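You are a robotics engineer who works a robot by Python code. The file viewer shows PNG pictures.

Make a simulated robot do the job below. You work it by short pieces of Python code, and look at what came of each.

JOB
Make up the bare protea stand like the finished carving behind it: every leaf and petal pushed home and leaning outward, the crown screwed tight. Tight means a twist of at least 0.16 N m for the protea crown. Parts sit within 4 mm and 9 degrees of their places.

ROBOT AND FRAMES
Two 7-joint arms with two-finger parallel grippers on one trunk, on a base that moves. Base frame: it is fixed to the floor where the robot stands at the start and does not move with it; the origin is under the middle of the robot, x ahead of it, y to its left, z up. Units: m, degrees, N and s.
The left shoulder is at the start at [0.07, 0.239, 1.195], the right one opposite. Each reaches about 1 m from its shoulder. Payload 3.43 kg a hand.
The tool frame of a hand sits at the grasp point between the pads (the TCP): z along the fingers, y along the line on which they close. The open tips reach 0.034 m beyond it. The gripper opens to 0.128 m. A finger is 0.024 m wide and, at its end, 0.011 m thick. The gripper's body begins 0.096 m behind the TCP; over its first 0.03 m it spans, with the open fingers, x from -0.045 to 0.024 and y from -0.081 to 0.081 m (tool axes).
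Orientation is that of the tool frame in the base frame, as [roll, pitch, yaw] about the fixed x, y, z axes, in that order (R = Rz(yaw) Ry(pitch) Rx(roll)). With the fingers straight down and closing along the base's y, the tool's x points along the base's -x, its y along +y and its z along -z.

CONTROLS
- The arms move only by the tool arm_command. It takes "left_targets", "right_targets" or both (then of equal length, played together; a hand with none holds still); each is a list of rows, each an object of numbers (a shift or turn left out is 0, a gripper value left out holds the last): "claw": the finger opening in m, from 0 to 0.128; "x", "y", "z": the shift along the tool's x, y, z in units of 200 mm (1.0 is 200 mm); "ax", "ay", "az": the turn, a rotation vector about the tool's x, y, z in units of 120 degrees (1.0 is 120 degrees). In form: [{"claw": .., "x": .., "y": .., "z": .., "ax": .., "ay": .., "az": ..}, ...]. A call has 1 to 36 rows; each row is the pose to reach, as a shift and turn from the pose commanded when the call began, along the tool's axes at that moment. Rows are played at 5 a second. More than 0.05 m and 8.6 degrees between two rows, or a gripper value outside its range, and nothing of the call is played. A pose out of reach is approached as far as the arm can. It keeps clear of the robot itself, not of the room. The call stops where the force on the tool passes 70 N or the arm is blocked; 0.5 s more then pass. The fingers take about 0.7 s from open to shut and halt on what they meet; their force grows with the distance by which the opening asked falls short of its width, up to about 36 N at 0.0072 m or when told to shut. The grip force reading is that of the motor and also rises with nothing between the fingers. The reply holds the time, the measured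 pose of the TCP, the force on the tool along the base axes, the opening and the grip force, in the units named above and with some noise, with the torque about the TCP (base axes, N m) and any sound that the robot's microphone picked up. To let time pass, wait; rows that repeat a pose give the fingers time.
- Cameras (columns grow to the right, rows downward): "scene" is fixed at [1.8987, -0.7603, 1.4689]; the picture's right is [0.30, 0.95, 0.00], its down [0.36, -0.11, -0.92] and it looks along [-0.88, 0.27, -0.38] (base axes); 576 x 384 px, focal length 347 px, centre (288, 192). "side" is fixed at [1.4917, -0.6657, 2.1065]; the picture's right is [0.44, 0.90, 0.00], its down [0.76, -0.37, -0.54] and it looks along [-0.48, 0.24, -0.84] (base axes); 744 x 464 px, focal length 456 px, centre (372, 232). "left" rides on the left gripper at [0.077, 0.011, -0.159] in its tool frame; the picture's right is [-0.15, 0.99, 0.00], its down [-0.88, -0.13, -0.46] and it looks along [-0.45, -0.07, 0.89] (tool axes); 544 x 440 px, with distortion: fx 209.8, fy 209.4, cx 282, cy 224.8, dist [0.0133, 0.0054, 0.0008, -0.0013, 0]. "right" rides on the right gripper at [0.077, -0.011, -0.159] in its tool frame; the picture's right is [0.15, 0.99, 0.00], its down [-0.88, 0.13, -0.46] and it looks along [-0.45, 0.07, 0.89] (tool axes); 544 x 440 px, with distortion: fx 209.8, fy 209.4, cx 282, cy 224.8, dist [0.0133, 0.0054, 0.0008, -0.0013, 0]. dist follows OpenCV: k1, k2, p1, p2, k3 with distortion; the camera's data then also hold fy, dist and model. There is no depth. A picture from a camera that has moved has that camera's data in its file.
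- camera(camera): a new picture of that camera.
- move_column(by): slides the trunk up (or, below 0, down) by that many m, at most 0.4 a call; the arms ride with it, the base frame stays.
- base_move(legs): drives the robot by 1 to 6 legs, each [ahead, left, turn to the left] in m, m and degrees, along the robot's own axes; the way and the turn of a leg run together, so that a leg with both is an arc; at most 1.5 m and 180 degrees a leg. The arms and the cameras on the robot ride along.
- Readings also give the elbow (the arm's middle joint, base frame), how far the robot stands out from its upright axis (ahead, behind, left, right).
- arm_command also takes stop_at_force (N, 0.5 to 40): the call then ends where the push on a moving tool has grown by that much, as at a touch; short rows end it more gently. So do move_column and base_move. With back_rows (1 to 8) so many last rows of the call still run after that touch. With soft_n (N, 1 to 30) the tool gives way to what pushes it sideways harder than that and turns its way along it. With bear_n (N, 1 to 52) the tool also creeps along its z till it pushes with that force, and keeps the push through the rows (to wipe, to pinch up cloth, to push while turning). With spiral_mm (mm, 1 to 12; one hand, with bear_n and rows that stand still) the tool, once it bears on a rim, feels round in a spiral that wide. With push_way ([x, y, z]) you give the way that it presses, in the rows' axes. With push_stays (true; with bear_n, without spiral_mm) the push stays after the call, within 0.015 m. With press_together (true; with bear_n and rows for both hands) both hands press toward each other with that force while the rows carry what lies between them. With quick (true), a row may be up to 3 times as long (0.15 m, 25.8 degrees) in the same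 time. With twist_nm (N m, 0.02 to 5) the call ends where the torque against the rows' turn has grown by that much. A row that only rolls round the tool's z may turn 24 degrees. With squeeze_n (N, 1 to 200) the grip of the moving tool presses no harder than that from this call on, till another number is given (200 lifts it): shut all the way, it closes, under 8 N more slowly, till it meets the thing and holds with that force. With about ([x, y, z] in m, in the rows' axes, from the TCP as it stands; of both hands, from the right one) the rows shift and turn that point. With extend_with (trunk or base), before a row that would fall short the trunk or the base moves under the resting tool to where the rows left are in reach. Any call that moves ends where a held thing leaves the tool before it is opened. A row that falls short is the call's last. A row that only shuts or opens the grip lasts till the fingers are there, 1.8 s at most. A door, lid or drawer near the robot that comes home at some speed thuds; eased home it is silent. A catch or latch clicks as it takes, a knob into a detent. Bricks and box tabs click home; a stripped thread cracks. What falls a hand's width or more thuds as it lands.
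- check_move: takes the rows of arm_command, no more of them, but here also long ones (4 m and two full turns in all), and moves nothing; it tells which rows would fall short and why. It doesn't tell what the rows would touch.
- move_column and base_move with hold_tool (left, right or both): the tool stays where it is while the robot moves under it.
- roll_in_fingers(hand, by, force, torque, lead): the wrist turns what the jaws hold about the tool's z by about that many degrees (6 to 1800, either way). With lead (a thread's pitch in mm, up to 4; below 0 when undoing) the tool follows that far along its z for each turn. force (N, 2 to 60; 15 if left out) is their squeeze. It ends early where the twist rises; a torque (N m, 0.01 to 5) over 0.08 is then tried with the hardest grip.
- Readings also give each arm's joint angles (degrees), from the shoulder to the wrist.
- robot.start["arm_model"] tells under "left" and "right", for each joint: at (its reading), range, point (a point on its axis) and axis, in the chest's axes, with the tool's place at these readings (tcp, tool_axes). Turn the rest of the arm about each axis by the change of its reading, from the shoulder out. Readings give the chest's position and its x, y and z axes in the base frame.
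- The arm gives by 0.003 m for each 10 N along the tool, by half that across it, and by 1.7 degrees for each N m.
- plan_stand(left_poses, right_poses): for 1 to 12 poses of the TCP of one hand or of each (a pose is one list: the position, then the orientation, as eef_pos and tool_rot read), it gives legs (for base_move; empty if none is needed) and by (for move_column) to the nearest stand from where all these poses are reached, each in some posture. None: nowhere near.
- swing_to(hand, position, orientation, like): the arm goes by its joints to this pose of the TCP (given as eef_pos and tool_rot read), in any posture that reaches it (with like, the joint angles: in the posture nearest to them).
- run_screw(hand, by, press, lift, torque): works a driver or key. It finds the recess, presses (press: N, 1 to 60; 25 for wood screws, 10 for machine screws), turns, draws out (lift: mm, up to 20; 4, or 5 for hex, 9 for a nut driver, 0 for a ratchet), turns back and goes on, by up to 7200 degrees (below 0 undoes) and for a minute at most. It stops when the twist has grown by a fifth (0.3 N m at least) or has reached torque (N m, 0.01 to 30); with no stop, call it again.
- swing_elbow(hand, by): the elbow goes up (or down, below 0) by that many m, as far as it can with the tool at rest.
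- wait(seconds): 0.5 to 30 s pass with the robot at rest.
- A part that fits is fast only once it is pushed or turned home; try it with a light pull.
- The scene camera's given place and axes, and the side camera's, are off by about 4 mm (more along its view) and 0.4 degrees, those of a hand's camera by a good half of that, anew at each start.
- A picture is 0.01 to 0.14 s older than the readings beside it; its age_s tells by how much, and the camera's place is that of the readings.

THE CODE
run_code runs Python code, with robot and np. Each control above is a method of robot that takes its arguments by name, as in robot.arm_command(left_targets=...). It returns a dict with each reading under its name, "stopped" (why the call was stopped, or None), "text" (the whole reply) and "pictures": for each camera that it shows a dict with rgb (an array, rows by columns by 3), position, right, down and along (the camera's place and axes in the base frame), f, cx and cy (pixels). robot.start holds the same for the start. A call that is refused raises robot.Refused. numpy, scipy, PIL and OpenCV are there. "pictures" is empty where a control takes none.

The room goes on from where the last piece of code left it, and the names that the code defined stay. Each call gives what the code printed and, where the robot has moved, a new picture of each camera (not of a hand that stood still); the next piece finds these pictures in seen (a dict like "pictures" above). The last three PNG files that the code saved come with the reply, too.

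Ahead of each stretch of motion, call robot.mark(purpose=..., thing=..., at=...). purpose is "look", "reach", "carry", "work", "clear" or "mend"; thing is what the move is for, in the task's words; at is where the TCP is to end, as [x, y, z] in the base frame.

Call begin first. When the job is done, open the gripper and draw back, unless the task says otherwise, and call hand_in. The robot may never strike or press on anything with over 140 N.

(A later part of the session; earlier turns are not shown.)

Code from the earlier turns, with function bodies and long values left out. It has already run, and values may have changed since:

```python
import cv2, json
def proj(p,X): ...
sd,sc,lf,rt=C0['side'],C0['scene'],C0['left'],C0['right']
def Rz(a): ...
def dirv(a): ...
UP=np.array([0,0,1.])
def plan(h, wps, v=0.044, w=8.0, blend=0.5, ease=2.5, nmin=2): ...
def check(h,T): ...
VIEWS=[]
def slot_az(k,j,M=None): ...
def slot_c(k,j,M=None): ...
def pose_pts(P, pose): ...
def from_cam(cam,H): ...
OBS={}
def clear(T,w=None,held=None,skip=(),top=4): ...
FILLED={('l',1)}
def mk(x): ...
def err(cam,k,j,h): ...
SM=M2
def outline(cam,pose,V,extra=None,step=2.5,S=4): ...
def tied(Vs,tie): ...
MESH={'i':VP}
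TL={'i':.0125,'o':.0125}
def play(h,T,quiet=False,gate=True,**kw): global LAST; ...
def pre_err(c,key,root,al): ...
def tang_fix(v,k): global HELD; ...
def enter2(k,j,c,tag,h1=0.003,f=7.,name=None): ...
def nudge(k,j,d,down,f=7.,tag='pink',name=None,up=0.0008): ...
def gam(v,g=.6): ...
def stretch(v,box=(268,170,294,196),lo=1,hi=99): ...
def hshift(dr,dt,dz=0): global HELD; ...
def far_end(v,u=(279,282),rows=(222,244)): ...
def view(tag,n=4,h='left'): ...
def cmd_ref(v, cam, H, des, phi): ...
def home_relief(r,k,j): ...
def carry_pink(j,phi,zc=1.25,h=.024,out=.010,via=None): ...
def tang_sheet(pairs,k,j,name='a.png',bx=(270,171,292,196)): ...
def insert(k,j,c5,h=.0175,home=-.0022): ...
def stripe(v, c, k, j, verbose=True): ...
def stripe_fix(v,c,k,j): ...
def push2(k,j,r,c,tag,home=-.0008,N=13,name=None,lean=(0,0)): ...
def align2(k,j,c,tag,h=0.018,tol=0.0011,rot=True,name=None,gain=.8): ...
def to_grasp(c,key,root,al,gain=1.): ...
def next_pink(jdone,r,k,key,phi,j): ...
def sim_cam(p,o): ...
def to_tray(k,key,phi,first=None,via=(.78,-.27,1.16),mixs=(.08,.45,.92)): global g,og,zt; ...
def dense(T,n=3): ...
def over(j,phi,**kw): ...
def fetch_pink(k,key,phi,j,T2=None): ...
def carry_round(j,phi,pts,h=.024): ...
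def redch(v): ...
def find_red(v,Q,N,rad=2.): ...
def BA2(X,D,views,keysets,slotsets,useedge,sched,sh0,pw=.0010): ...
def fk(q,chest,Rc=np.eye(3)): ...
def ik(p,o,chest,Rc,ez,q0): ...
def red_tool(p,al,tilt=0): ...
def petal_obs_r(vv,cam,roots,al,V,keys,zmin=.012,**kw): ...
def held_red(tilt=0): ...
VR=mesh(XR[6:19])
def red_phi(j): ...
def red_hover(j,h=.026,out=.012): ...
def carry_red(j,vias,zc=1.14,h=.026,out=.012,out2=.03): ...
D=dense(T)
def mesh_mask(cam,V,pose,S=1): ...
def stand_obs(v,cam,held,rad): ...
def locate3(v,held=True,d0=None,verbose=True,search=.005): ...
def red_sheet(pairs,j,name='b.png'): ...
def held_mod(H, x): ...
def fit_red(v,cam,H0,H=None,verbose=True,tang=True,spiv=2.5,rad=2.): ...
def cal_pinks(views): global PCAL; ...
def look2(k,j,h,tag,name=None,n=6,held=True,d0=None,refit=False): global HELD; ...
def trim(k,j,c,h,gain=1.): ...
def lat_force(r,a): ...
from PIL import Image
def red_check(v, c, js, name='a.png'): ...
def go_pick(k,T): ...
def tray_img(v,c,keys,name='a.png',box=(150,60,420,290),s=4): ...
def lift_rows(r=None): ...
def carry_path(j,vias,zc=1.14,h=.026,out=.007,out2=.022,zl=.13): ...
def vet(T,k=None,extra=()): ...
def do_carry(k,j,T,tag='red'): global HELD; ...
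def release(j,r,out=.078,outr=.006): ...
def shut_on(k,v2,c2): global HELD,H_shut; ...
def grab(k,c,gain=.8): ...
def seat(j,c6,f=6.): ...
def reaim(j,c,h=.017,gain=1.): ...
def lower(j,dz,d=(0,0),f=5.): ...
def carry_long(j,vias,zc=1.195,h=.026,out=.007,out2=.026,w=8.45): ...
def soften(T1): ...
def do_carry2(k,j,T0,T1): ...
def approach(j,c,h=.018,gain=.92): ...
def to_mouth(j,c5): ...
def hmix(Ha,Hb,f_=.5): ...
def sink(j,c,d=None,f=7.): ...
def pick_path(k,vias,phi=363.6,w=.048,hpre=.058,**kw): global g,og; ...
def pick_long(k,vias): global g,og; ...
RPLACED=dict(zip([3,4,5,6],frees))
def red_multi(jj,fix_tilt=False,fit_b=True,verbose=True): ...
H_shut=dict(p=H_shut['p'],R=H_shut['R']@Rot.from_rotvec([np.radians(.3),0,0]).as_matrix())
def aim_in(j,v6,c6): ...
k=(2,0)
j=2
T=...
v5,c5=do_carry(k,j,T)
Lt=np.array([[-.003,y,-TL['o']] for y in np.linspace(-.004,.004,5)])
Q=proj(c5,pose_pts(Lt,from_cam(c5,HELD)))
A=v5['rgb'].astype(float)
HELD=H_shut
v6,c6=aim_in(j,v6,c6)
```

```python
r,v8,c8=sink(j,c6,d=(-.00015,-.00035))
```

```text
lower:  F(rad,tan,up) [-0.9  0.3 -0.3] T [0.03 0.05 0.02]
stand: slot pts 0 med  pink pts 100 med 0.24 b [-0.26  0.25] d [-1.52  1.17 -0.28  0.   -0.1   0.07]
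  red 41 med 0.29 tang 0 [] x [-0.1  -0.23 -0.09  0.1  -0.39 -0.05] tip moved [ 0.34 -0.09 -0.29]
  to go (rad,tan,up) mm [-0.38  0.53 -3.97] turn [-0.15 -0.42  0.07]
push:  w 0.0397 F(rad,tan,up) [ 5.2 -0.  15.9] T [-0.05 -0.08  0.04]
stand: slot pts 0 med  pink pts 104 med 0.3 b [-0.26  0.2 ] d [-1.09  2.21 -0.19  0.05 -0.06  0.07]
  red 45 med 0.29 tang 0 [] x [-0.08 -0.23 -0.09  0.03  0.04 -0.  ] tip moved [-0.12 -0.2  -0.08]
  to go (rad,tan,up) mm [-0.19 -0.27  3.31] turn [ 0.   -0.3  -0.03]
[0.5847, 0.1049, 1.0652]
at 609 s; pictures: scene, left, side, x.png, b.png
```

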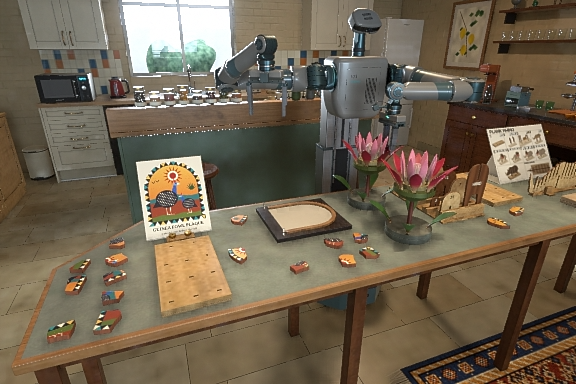

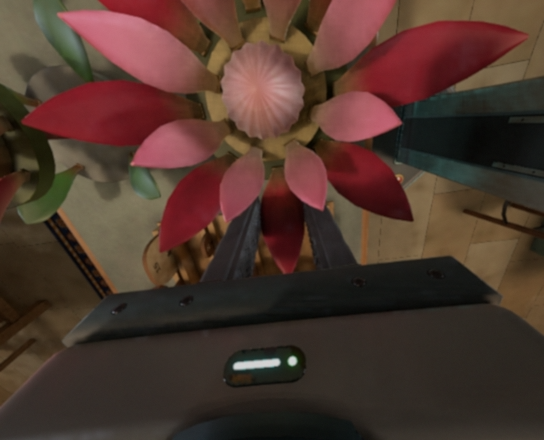

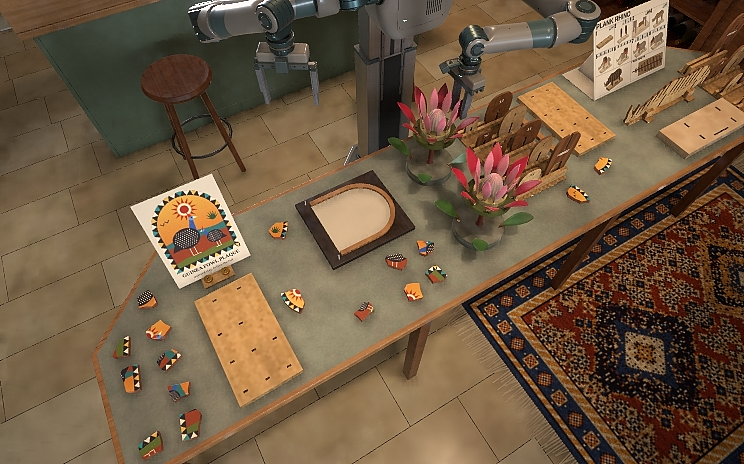

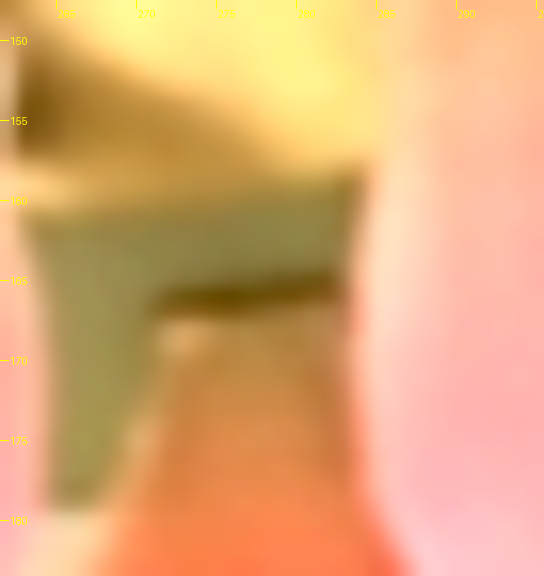

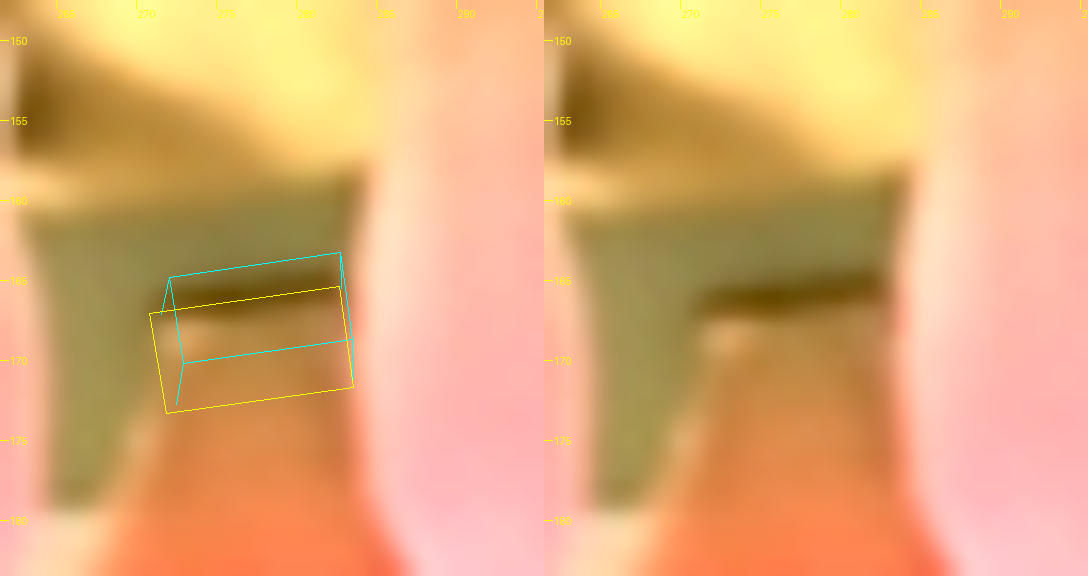

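```python
vf,cf=release(j,r,out=.11,outr=.008); RPLACED[j]=len(VIEWS)-1
for jj in (3,4,5,6,7,0,1,2): red_multi(jj,True)
Image.fromarray(vf['rgb']).resize((1088,880),Image.LANCZOS).save('b.png')
```

```text
clearance mm [('o2/finger', 4), ('o1/finger', 11), ('o3/finger', 11)]
F(rad,tan,up) [-0.4  0.1  0.4] T [ 0.02 -0.01  0.02]
stand: slot pts 0 med  pink pts 66 med 0.22 b [-0.26  0.11] d [-1.23 -0.17 -0.56  0.06  0.01 -0.02]

 red 0 pts 65 height off home mm 2.6 tilt (side,out) deg [-0.  -1.5]
 red 1 pts 50 height off home mm 0.3 tilt (side,out) deg [-0.1 -1.2]
 red 2 pts 55 height off home mm -3.2 tilt (side,out) deg [-0.5  0.8]
 red 3 pts 58 height off home mm -0.5 tilt (side,out) deg [-0.1 -0.2]
 red 4 pts 72 height off home mm 1.9 tilt (side,out) deg [ 0.3 -0.5]
 red 5 pts 25 height off home mm 1.1 tilt (side,out) deg [0.1 1.6]
 red 7 pts 36 height off home mm -3.6 tilt (side,out) deg [-0.3  1.1]
red 3 views 30 z 0.6±0.3 side -0.1 out -0.0±0.0  dr -0.26 dt 0.10 yaw -0.4 b -0.16 cost 26.3
red 4 views 22 z 0.7±0.3 side 0.4 out -0.0±0.0  dr -0.36 dt -0.09 yaw 0.2 b 0.12 cost 34.6
red 5 views 16 z 0.9±0.5 side 0.4 out -0.0±0.0  dr -0.11 dt -0.20 yaw 0.4 b -0.15 cost 28.9
red 6 views 15 z 0.6±0.5 side 0.7 out -0.0±0.0  dr -0.05 dt -0.10 yaw 0.6 b 0.07 cost 33.5
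red 7 views 14 z 0.5±0.5 side -0.1 out -0.0±0.0  dr -0.00 dt 0.10 yaw 0.0 b -0.06 cost 40.2
red 0 views 13 z 0.3±0.5 side 0.4 out -0.0±0.0  dr -0.03 dt -0.14 yaw 0.5 b 0.10 cost 33.3
red 1 views 7 z -0.5±0.7 side 0.1 out -0.0±0.0  dr -0.12 dt -0.21 yaw 0.6 b 0.08 cost 24.7
red 2 views 1 z -0.7±1.6 side -0.4 out 0.0±0.0  dr -0.03 dt -0.14 yaw 0.4 b -0.18 cost 11.8
at 611 s; pictures: scene, left, side, a.png, b.png
```

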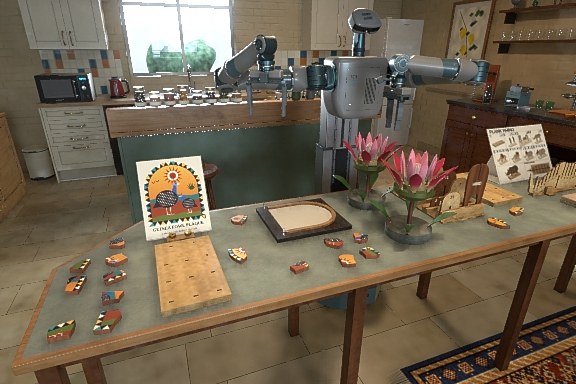

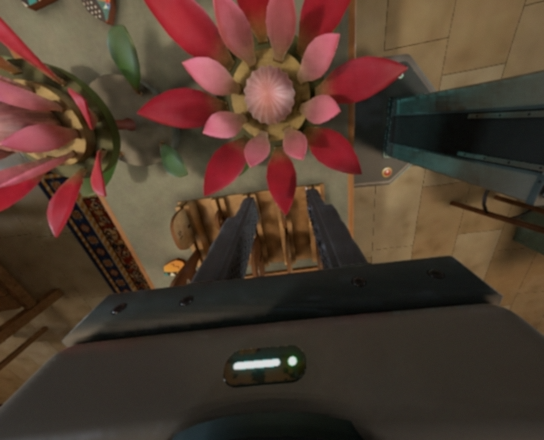

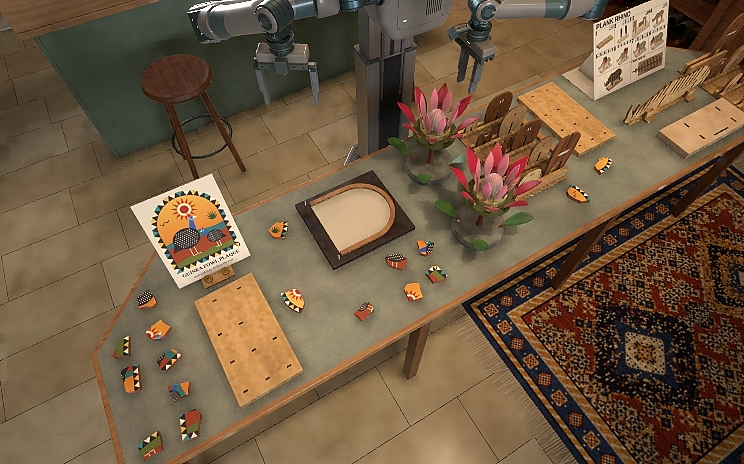

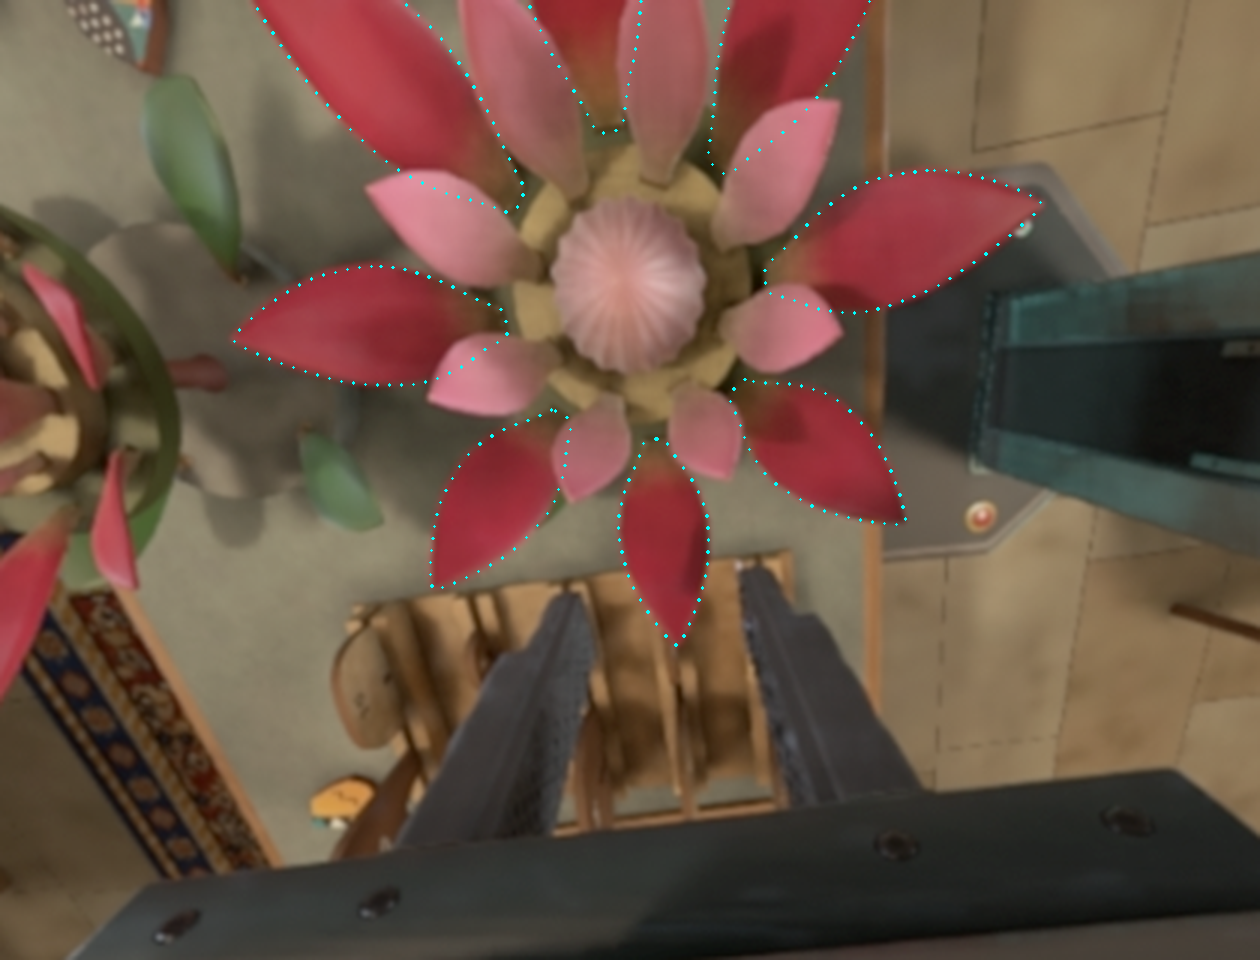

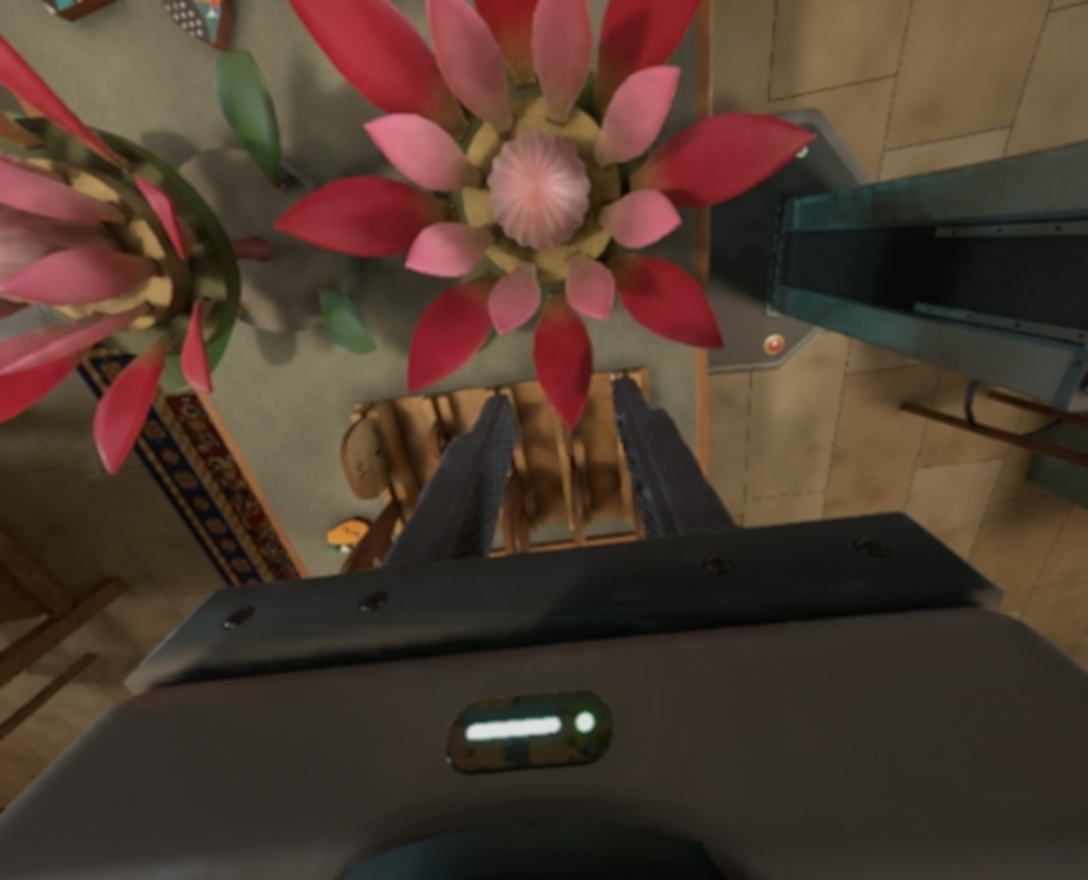

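```python
pe=np.array([.575,.42,1.20])
T=soften(plan('left',[(np.array([.582,.19,1.19]),None,.07),(pe,None,.128)],v=.04))
print(check('left',T)); assert clear(dense(T),top=3)>.015
robot.mark(purpose='clear',thing='protea stand',at=[float(x) for x in pe])
r=play('left',T)
def avg(cam,n=8):
    ps=[robot.camera(camera=cam)['pictures'][cam] for _ in range(n)]; p=dict(ps[0]); p['rgb']=np.mean([x['rgb'] for x in ps],0).round().astype(np.uint8); return p
fs,fc=avg('side'),avg('scene')
a1=Image.fromarray(fs['rgb']).crop((370,70,560,265)).resize((950,975),Image.LANCZOS); a1.save('a.png')
a2=Image.fromarray(fc['rgb']).crop((325,120,470,250)).resize((1160,1040),Image.LANCZOS); a2.save('b.png')
s0=robot.start['pictures']['side']['rgb']; Image.fromarray(np.r_[s0,fs['rgb']]).resize((1116,1392),Image.LANCZOS).save('c.png')
```

```text
every row is in reach
clearance mm [('i1/finger', 31), ('i2/finger', 31), ('o2/finger', 60)]
t 613.7 stop: None | p [0.5758, 0.4221, 1.2004] o [273.7  -0.4   0.2] F [0.0, 0.2, -0.1] T [-0.03, -0.03, 0.0] w 0.1253 g 0.1 
   q [92.4, 61.6, -74.0, 133.1, -76.2, 102.1, -14.0] elbow [0.4426, 0.7253, 1.3596]
    ["left joints allow a turn about the tool's z of: [160.0, -190.0]"]
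at 614 s; pictures: scene, left, side, a.png, b.png, c.png
```

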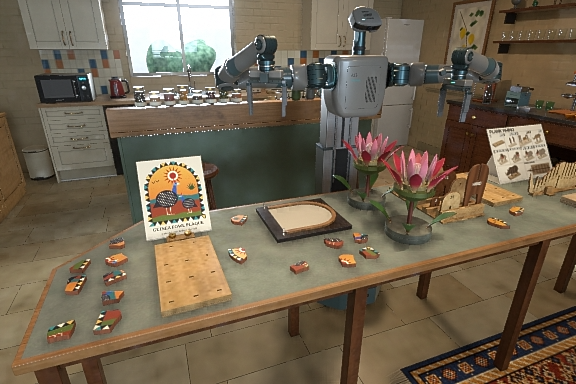

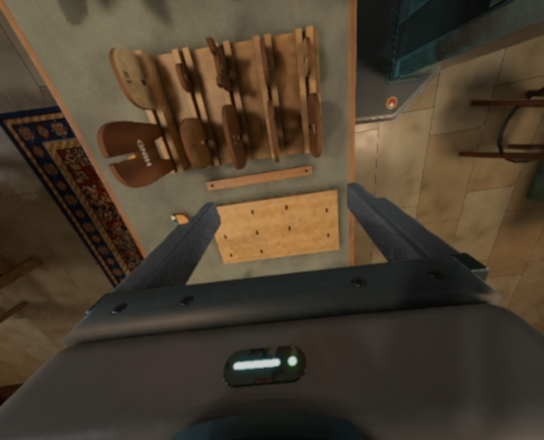

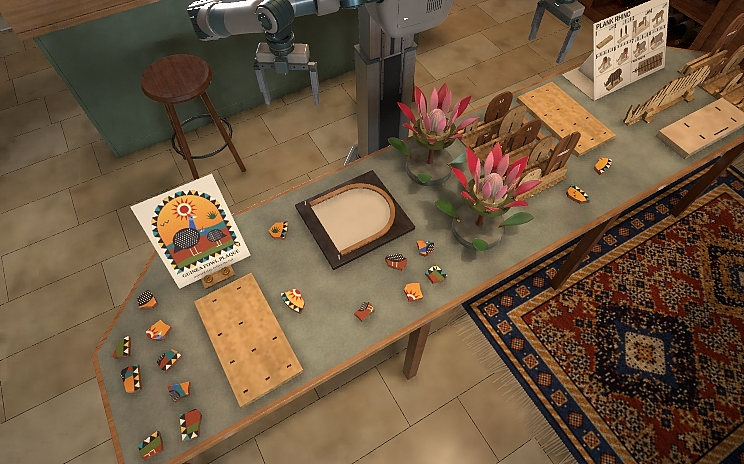

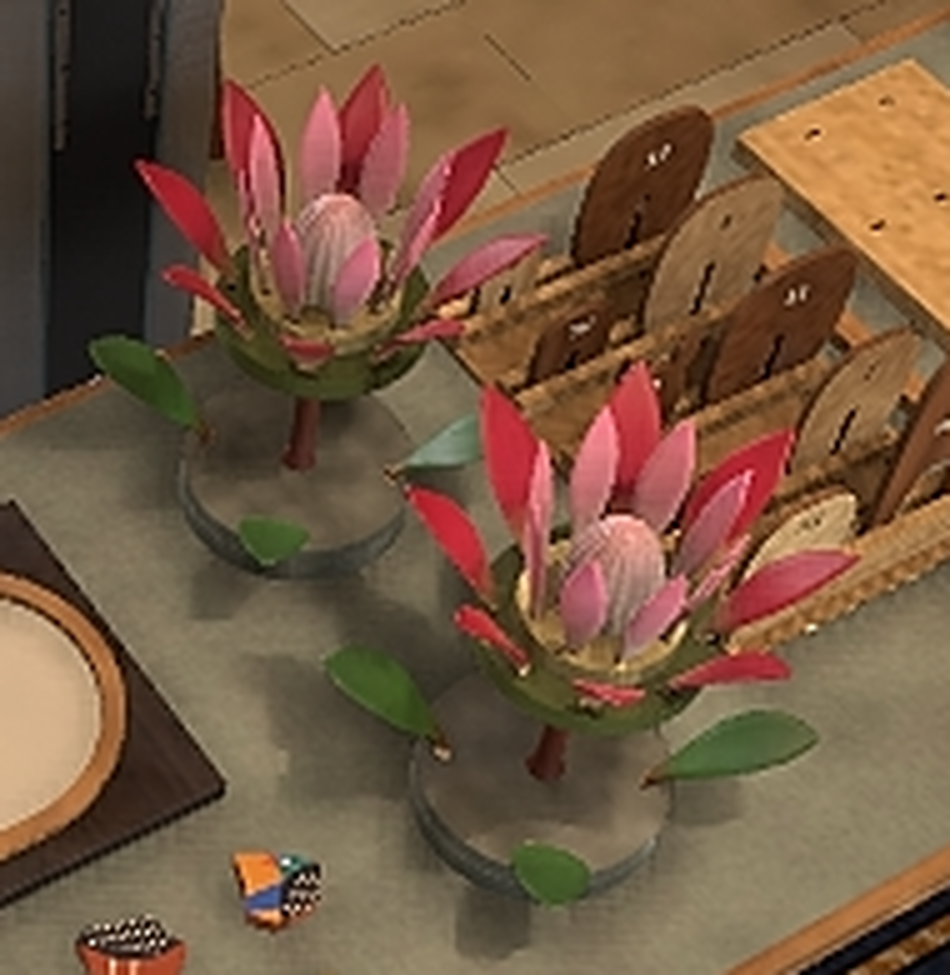

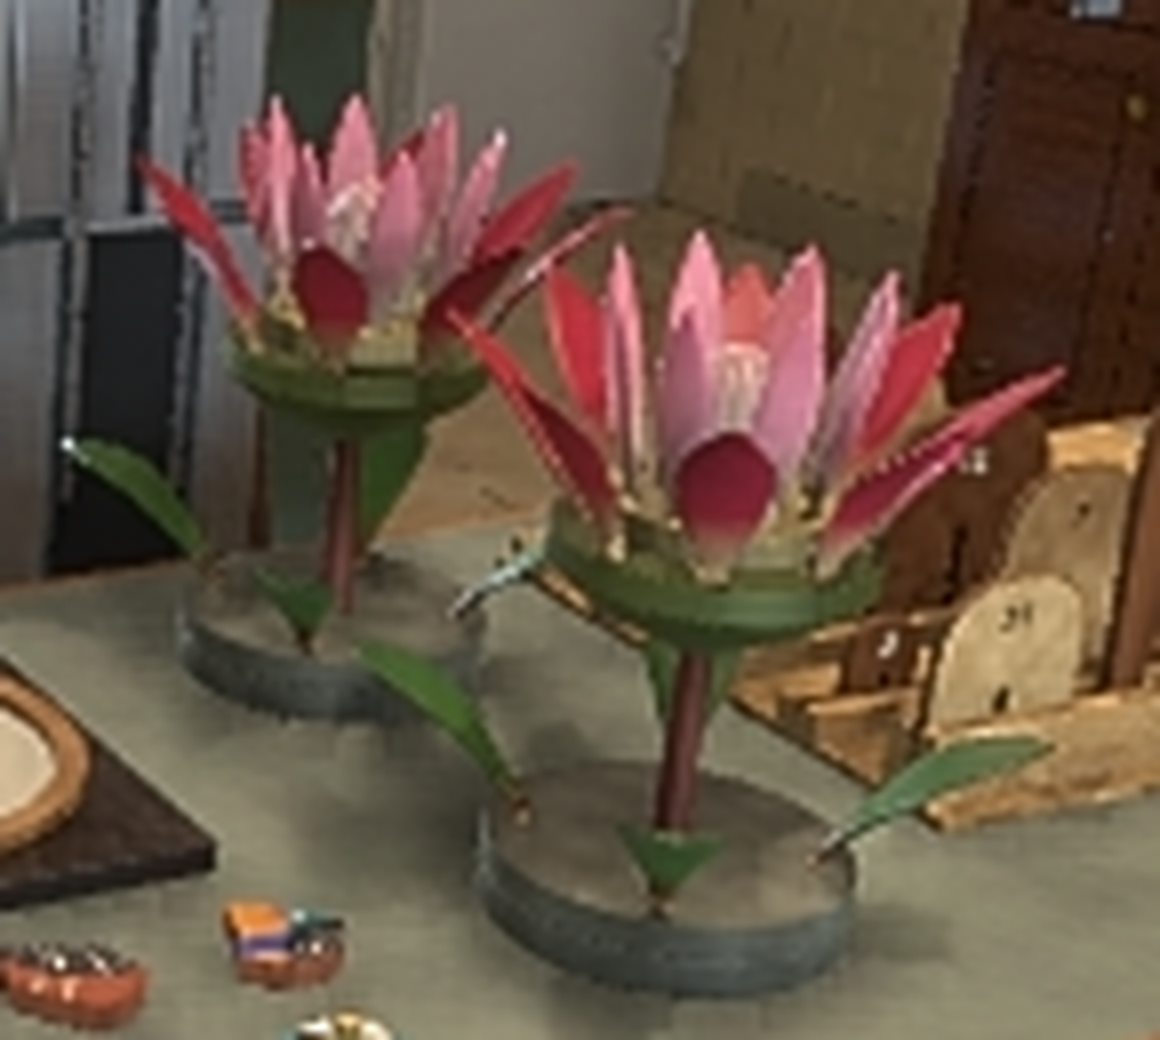

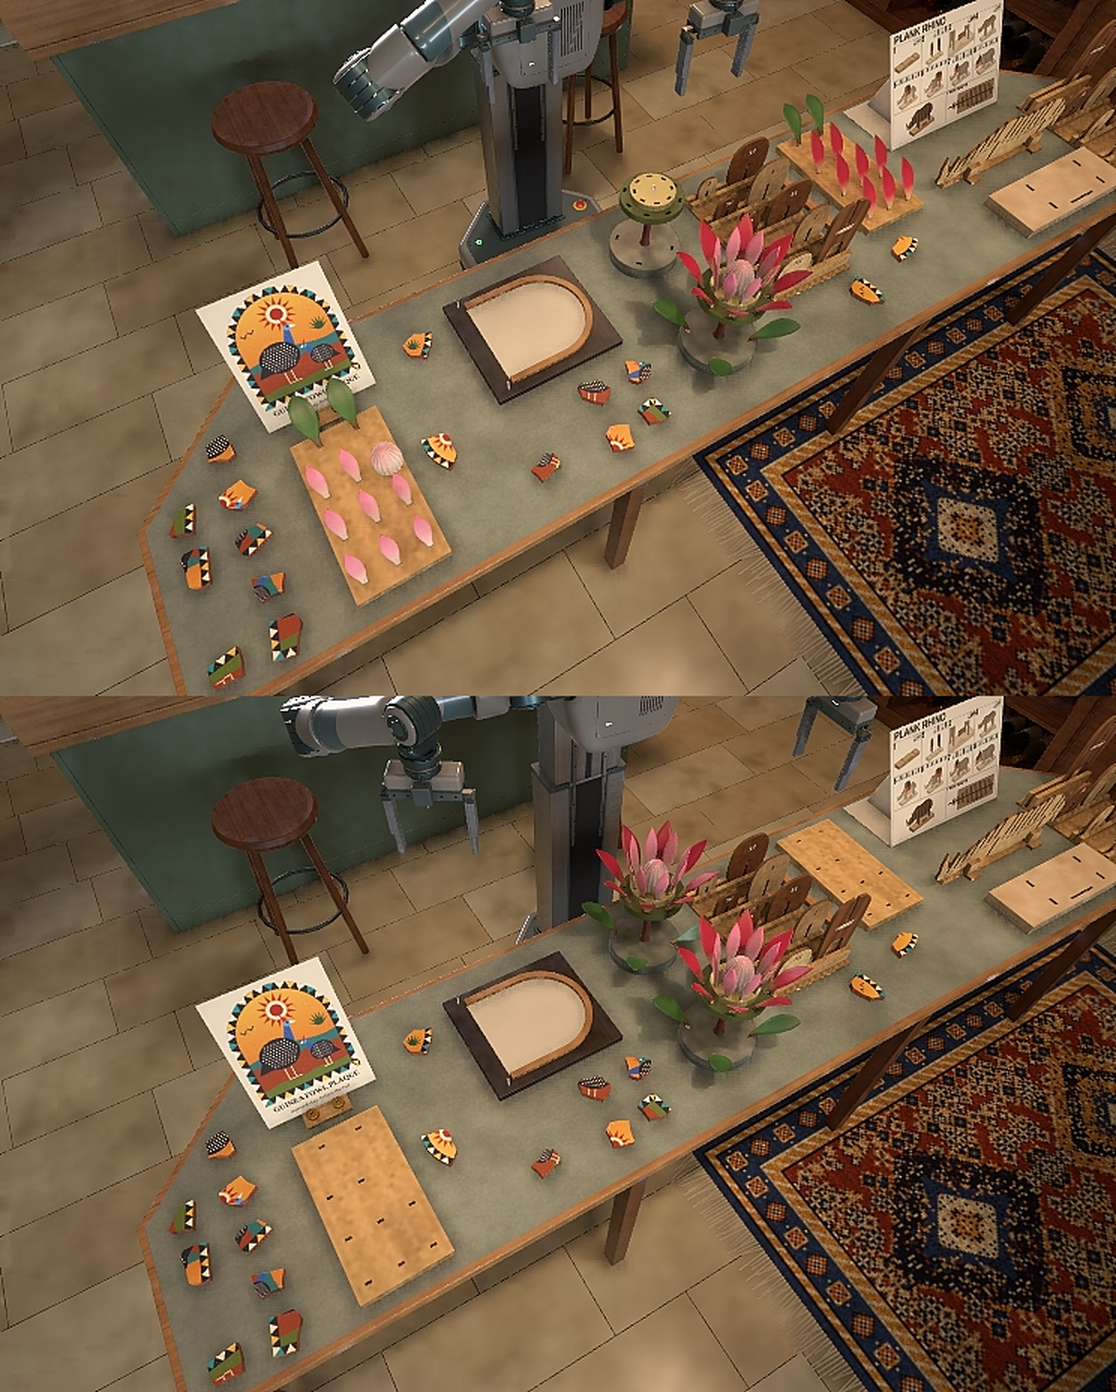

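```python
from PIL import ImageDraw
print(OBS['crown'][:,2].min().round(4),OBS['crown'][:,2].max().round(4))
def cam_of(c0,p): c=dict(c0); c['rgb']=p['rgb']; return c
S,C=cam_of(sd,fs),cam_of(sc,fc)
mc=np.array([.90,.026]) if 'MODEL' not in globals() else np.array([.90,.026])
def ov(c,box,s):
    im=Image.fromarray(c['rgb']).crop(box).resize(((box[2]-box[0])*s,(box[3]-box[1])*s),Image.LANCZOS); dr=ImageDraw.Draw(im)
    def dots(P,col):
        for u_,v_ in proj(c,P): X,Y=(u_+.5-box[0])*s,(v_+.5-box[1])*s; dr.ellipse((X-1.3,Y-1.3,X+1.3,Y+1.3),fill=col)
    for kk,jj in sorted(FILLED):
        if kk=='i': continue
        P0=(slot_c(kk,jj)-.0027*UP,Rz(slot_az(kk,jj))); tie=outline(c,P0,MESH[kk],step=1.5)
        if tie is not None: dots(pose_pts(tied([MESH[kk]],tie),P0),(0,255,255))
    top=OBS['crown'][:,2].max()
    for cc in (SM['c'],mc):
        dots(np.array([np.r_[cc,top]]),(255,255,0)); dots(np.array([np.r_[cc+.072*dirv(a_)[:2],1.0023] for a_ in range(0,360,10)]),(255,255,0))
    return im
ov(S,(380,75,545,260),6).save('a.png'); ov(C,(325,120,470,250),8).save('b.png')
D=np.abs(cv2.GaussianBlur(s0.astype(float),(0,0),1)-cv2.GaussianBlur(fs['rgb'].astype(float),(0,0),1)).max(2)
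Image.fromarray(np.clip(D*4,0,255).astype(np.uint8)).resize((1488,928)).save('c.png')
```

```text
1.019 1.0886
Traceback (most recent call last):
  File "code244", line 18, in <module>
    ov(S,(380,75,545,260),6).save('a.png'); ov(C,(325,120,470,250),8).save('b.png')
    ~~^^^^^^^^^^^^^^^^^^^^^^
  File "code244", line 12, in ov
    P0=(slot_c(kk,jj)-.0027*UP,Rz(slot_az(kk,jj))); tie=outline(c,P0,MESH[kk],step=1.5)
                                                                     ~~~~^^^^
KeyError: 'l'
at 614 s; pictures: none, as the robot has not moved
```

```python
def ov(c,box,s):
    im=Image.fromarray(c['rgb']).crop(box).resize(((box[2]-box[0])*s,(box[3]-box[1])*s),Image.LANCZOS); dr=ImageDraw.Draw(im)
    def dots(P,col):
        for u_,v_ in proj(c,P): X,Y=(u_+.5-box[0])*s,(v_+.5-box[1])*s; dr.ellipse((X-1.2,Y-1.2,X+1.2,Y+1.2),fill=col)
    for jj in range(8):
        P0=(slot_c('o',jj)-.0027*UP,Rz(slot_az('o',jj))); tie=outline(c,P0,VR,step=1.5)
        if tie is not None: dots(pose_pts(tied([VR],tie),P0),(0,255,255))
    for jj in range(4): dots(OBS[f'l{jj}'],(255,255,255))
    top=OBS['crown'][:,2].max()
    for cc in (SM['c'],mc):
        dots(np.array([np.r_[cc,top]]),(255,255,0)); dots(np.array([np.r_[cc+.072*dirv(a_)[:2],1.0023] for a_ in range(0,360,10)]),(255,255,0))
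    return im
ov(S,(380,75,545,260),6).save('a.png'); ov(C,(325,120,470,250),8).save('b.png')
D=np.abs(cv2.GaussianBlur(s0.astype(float),(0,0),1)-cv2.GaussianBlur(fs['rgb'].astype(float),(0,0),1)).max(2)
Image.fromarray(np.clip(D*4,0,255).astype(np.uint8)).resize((1488,928)).save('c.png')
```

```text
at 614 s; pictures: a.png, b.png, c.png
```

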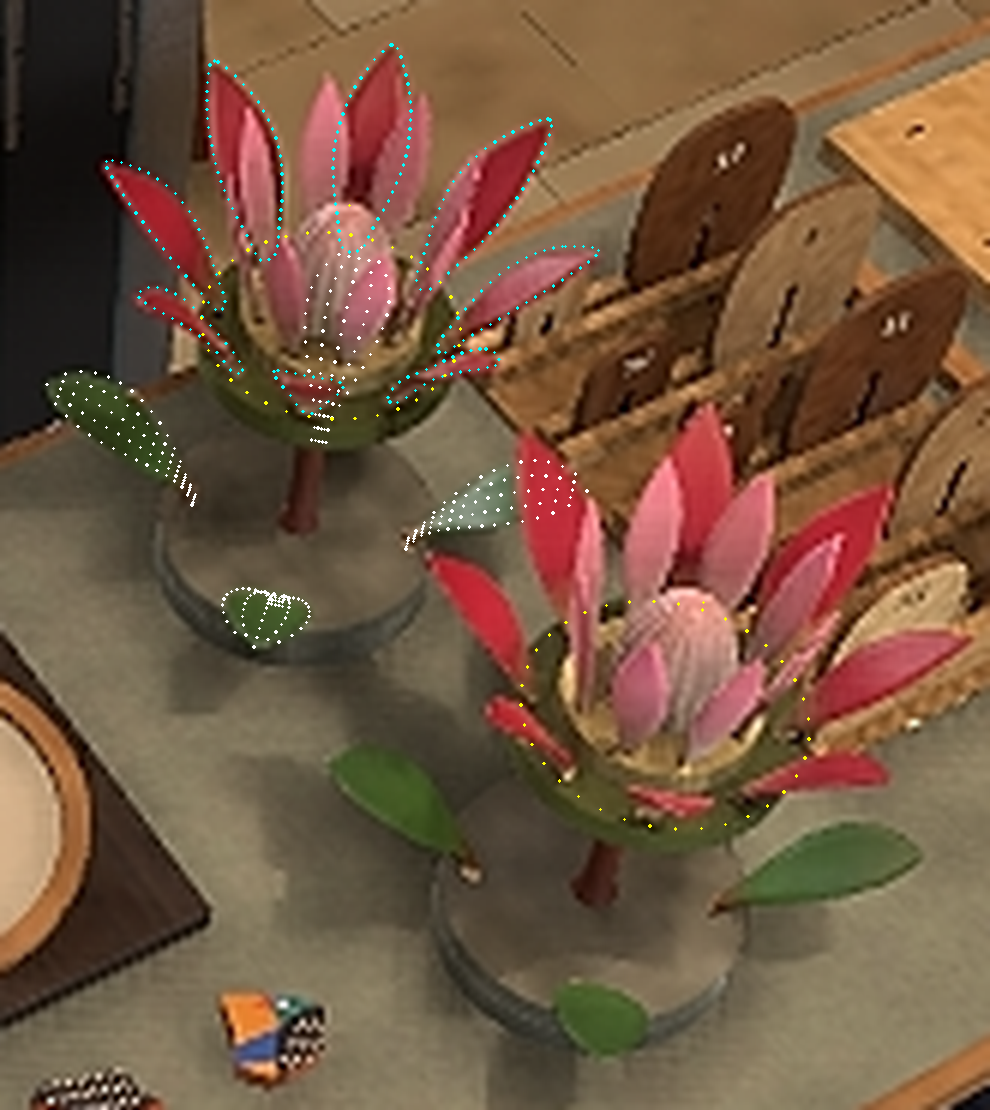

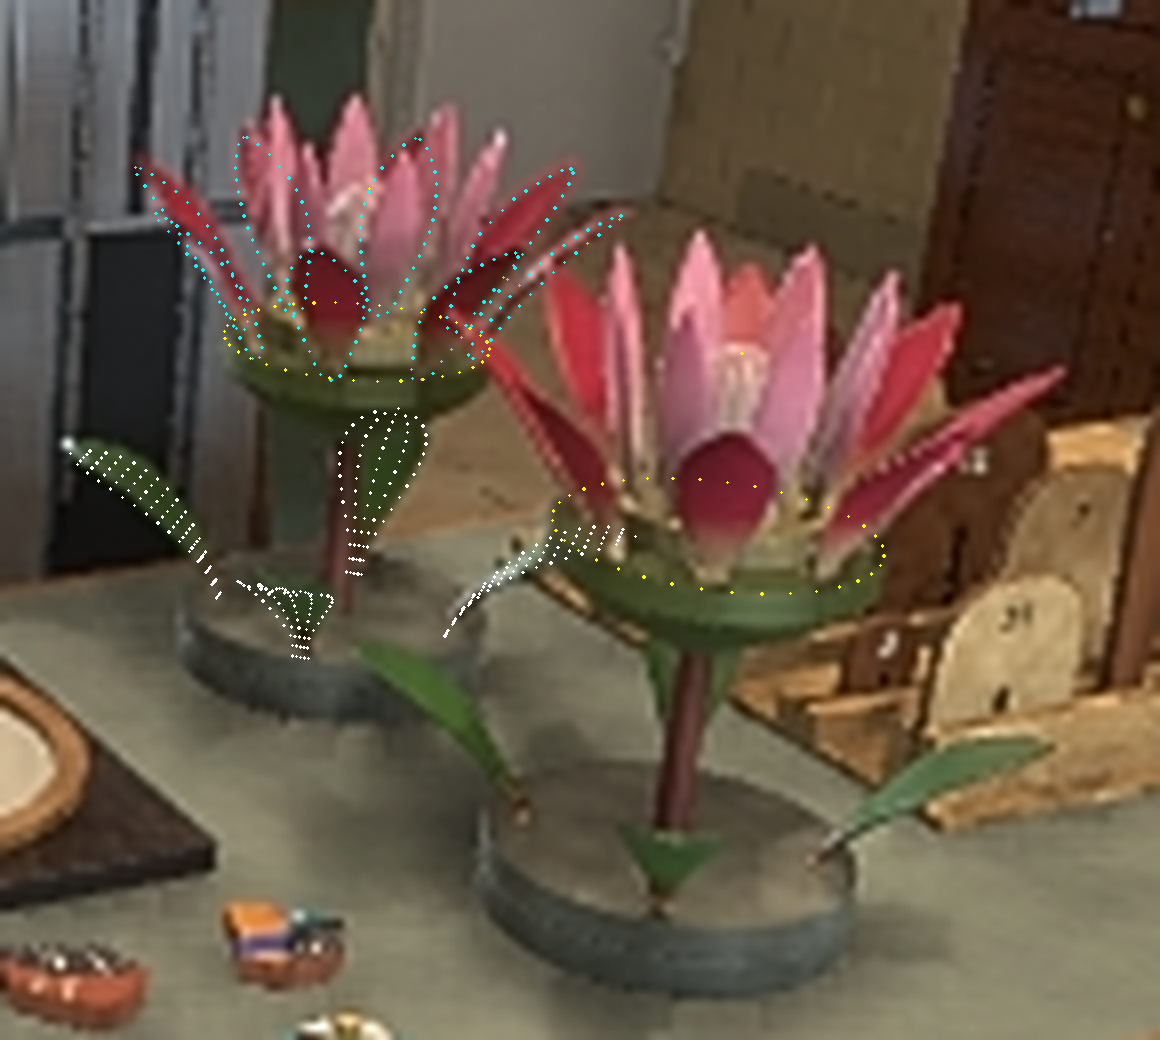

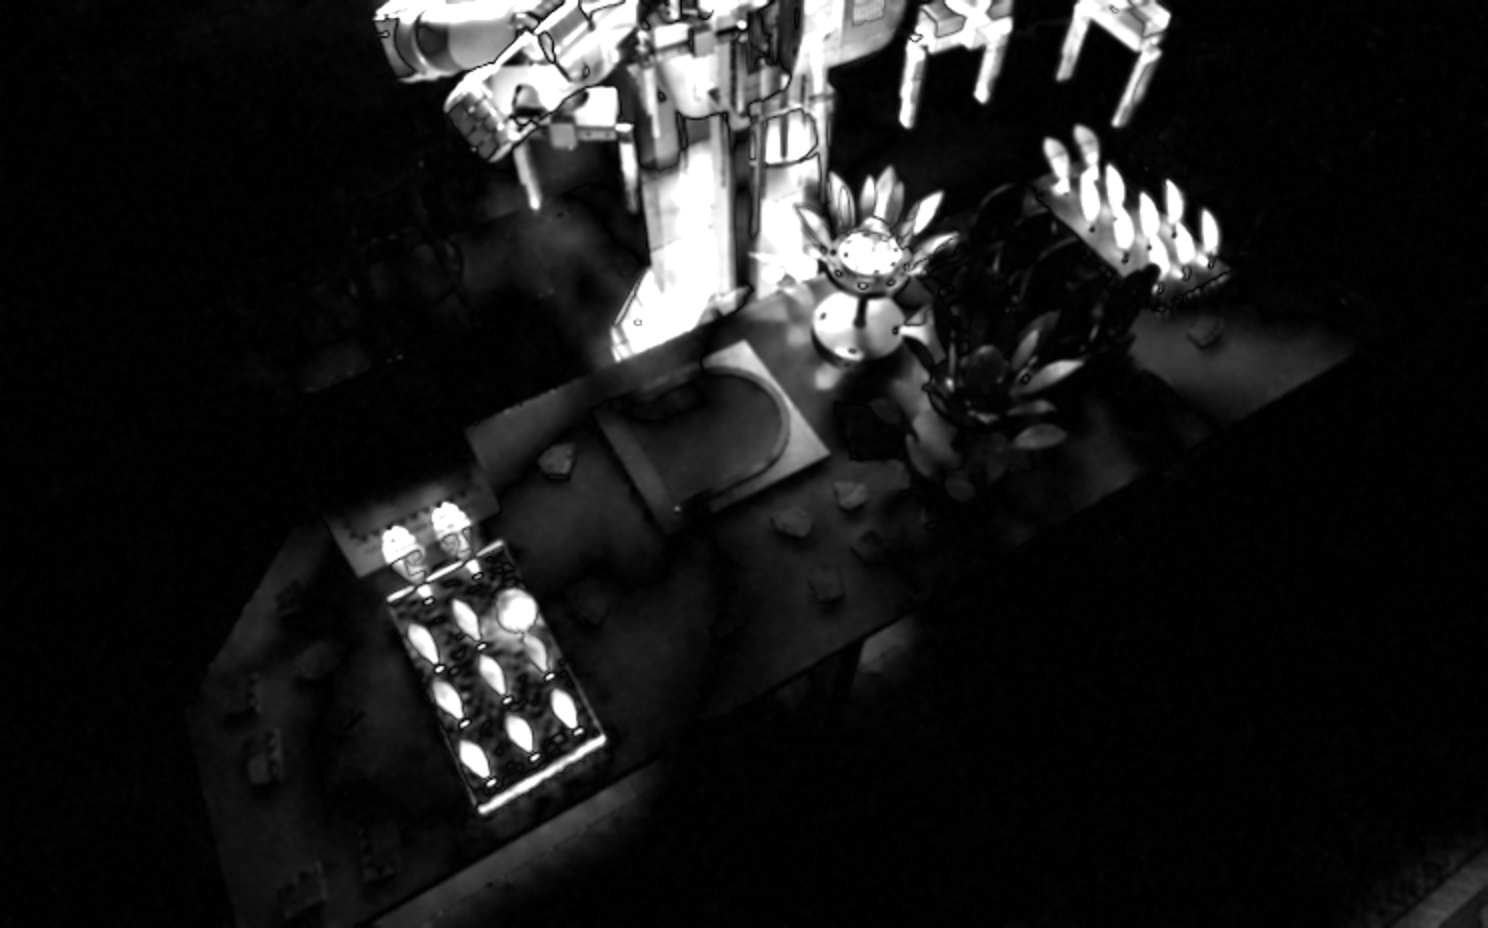

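Request:
hand_in()

```text
Handed in.
```

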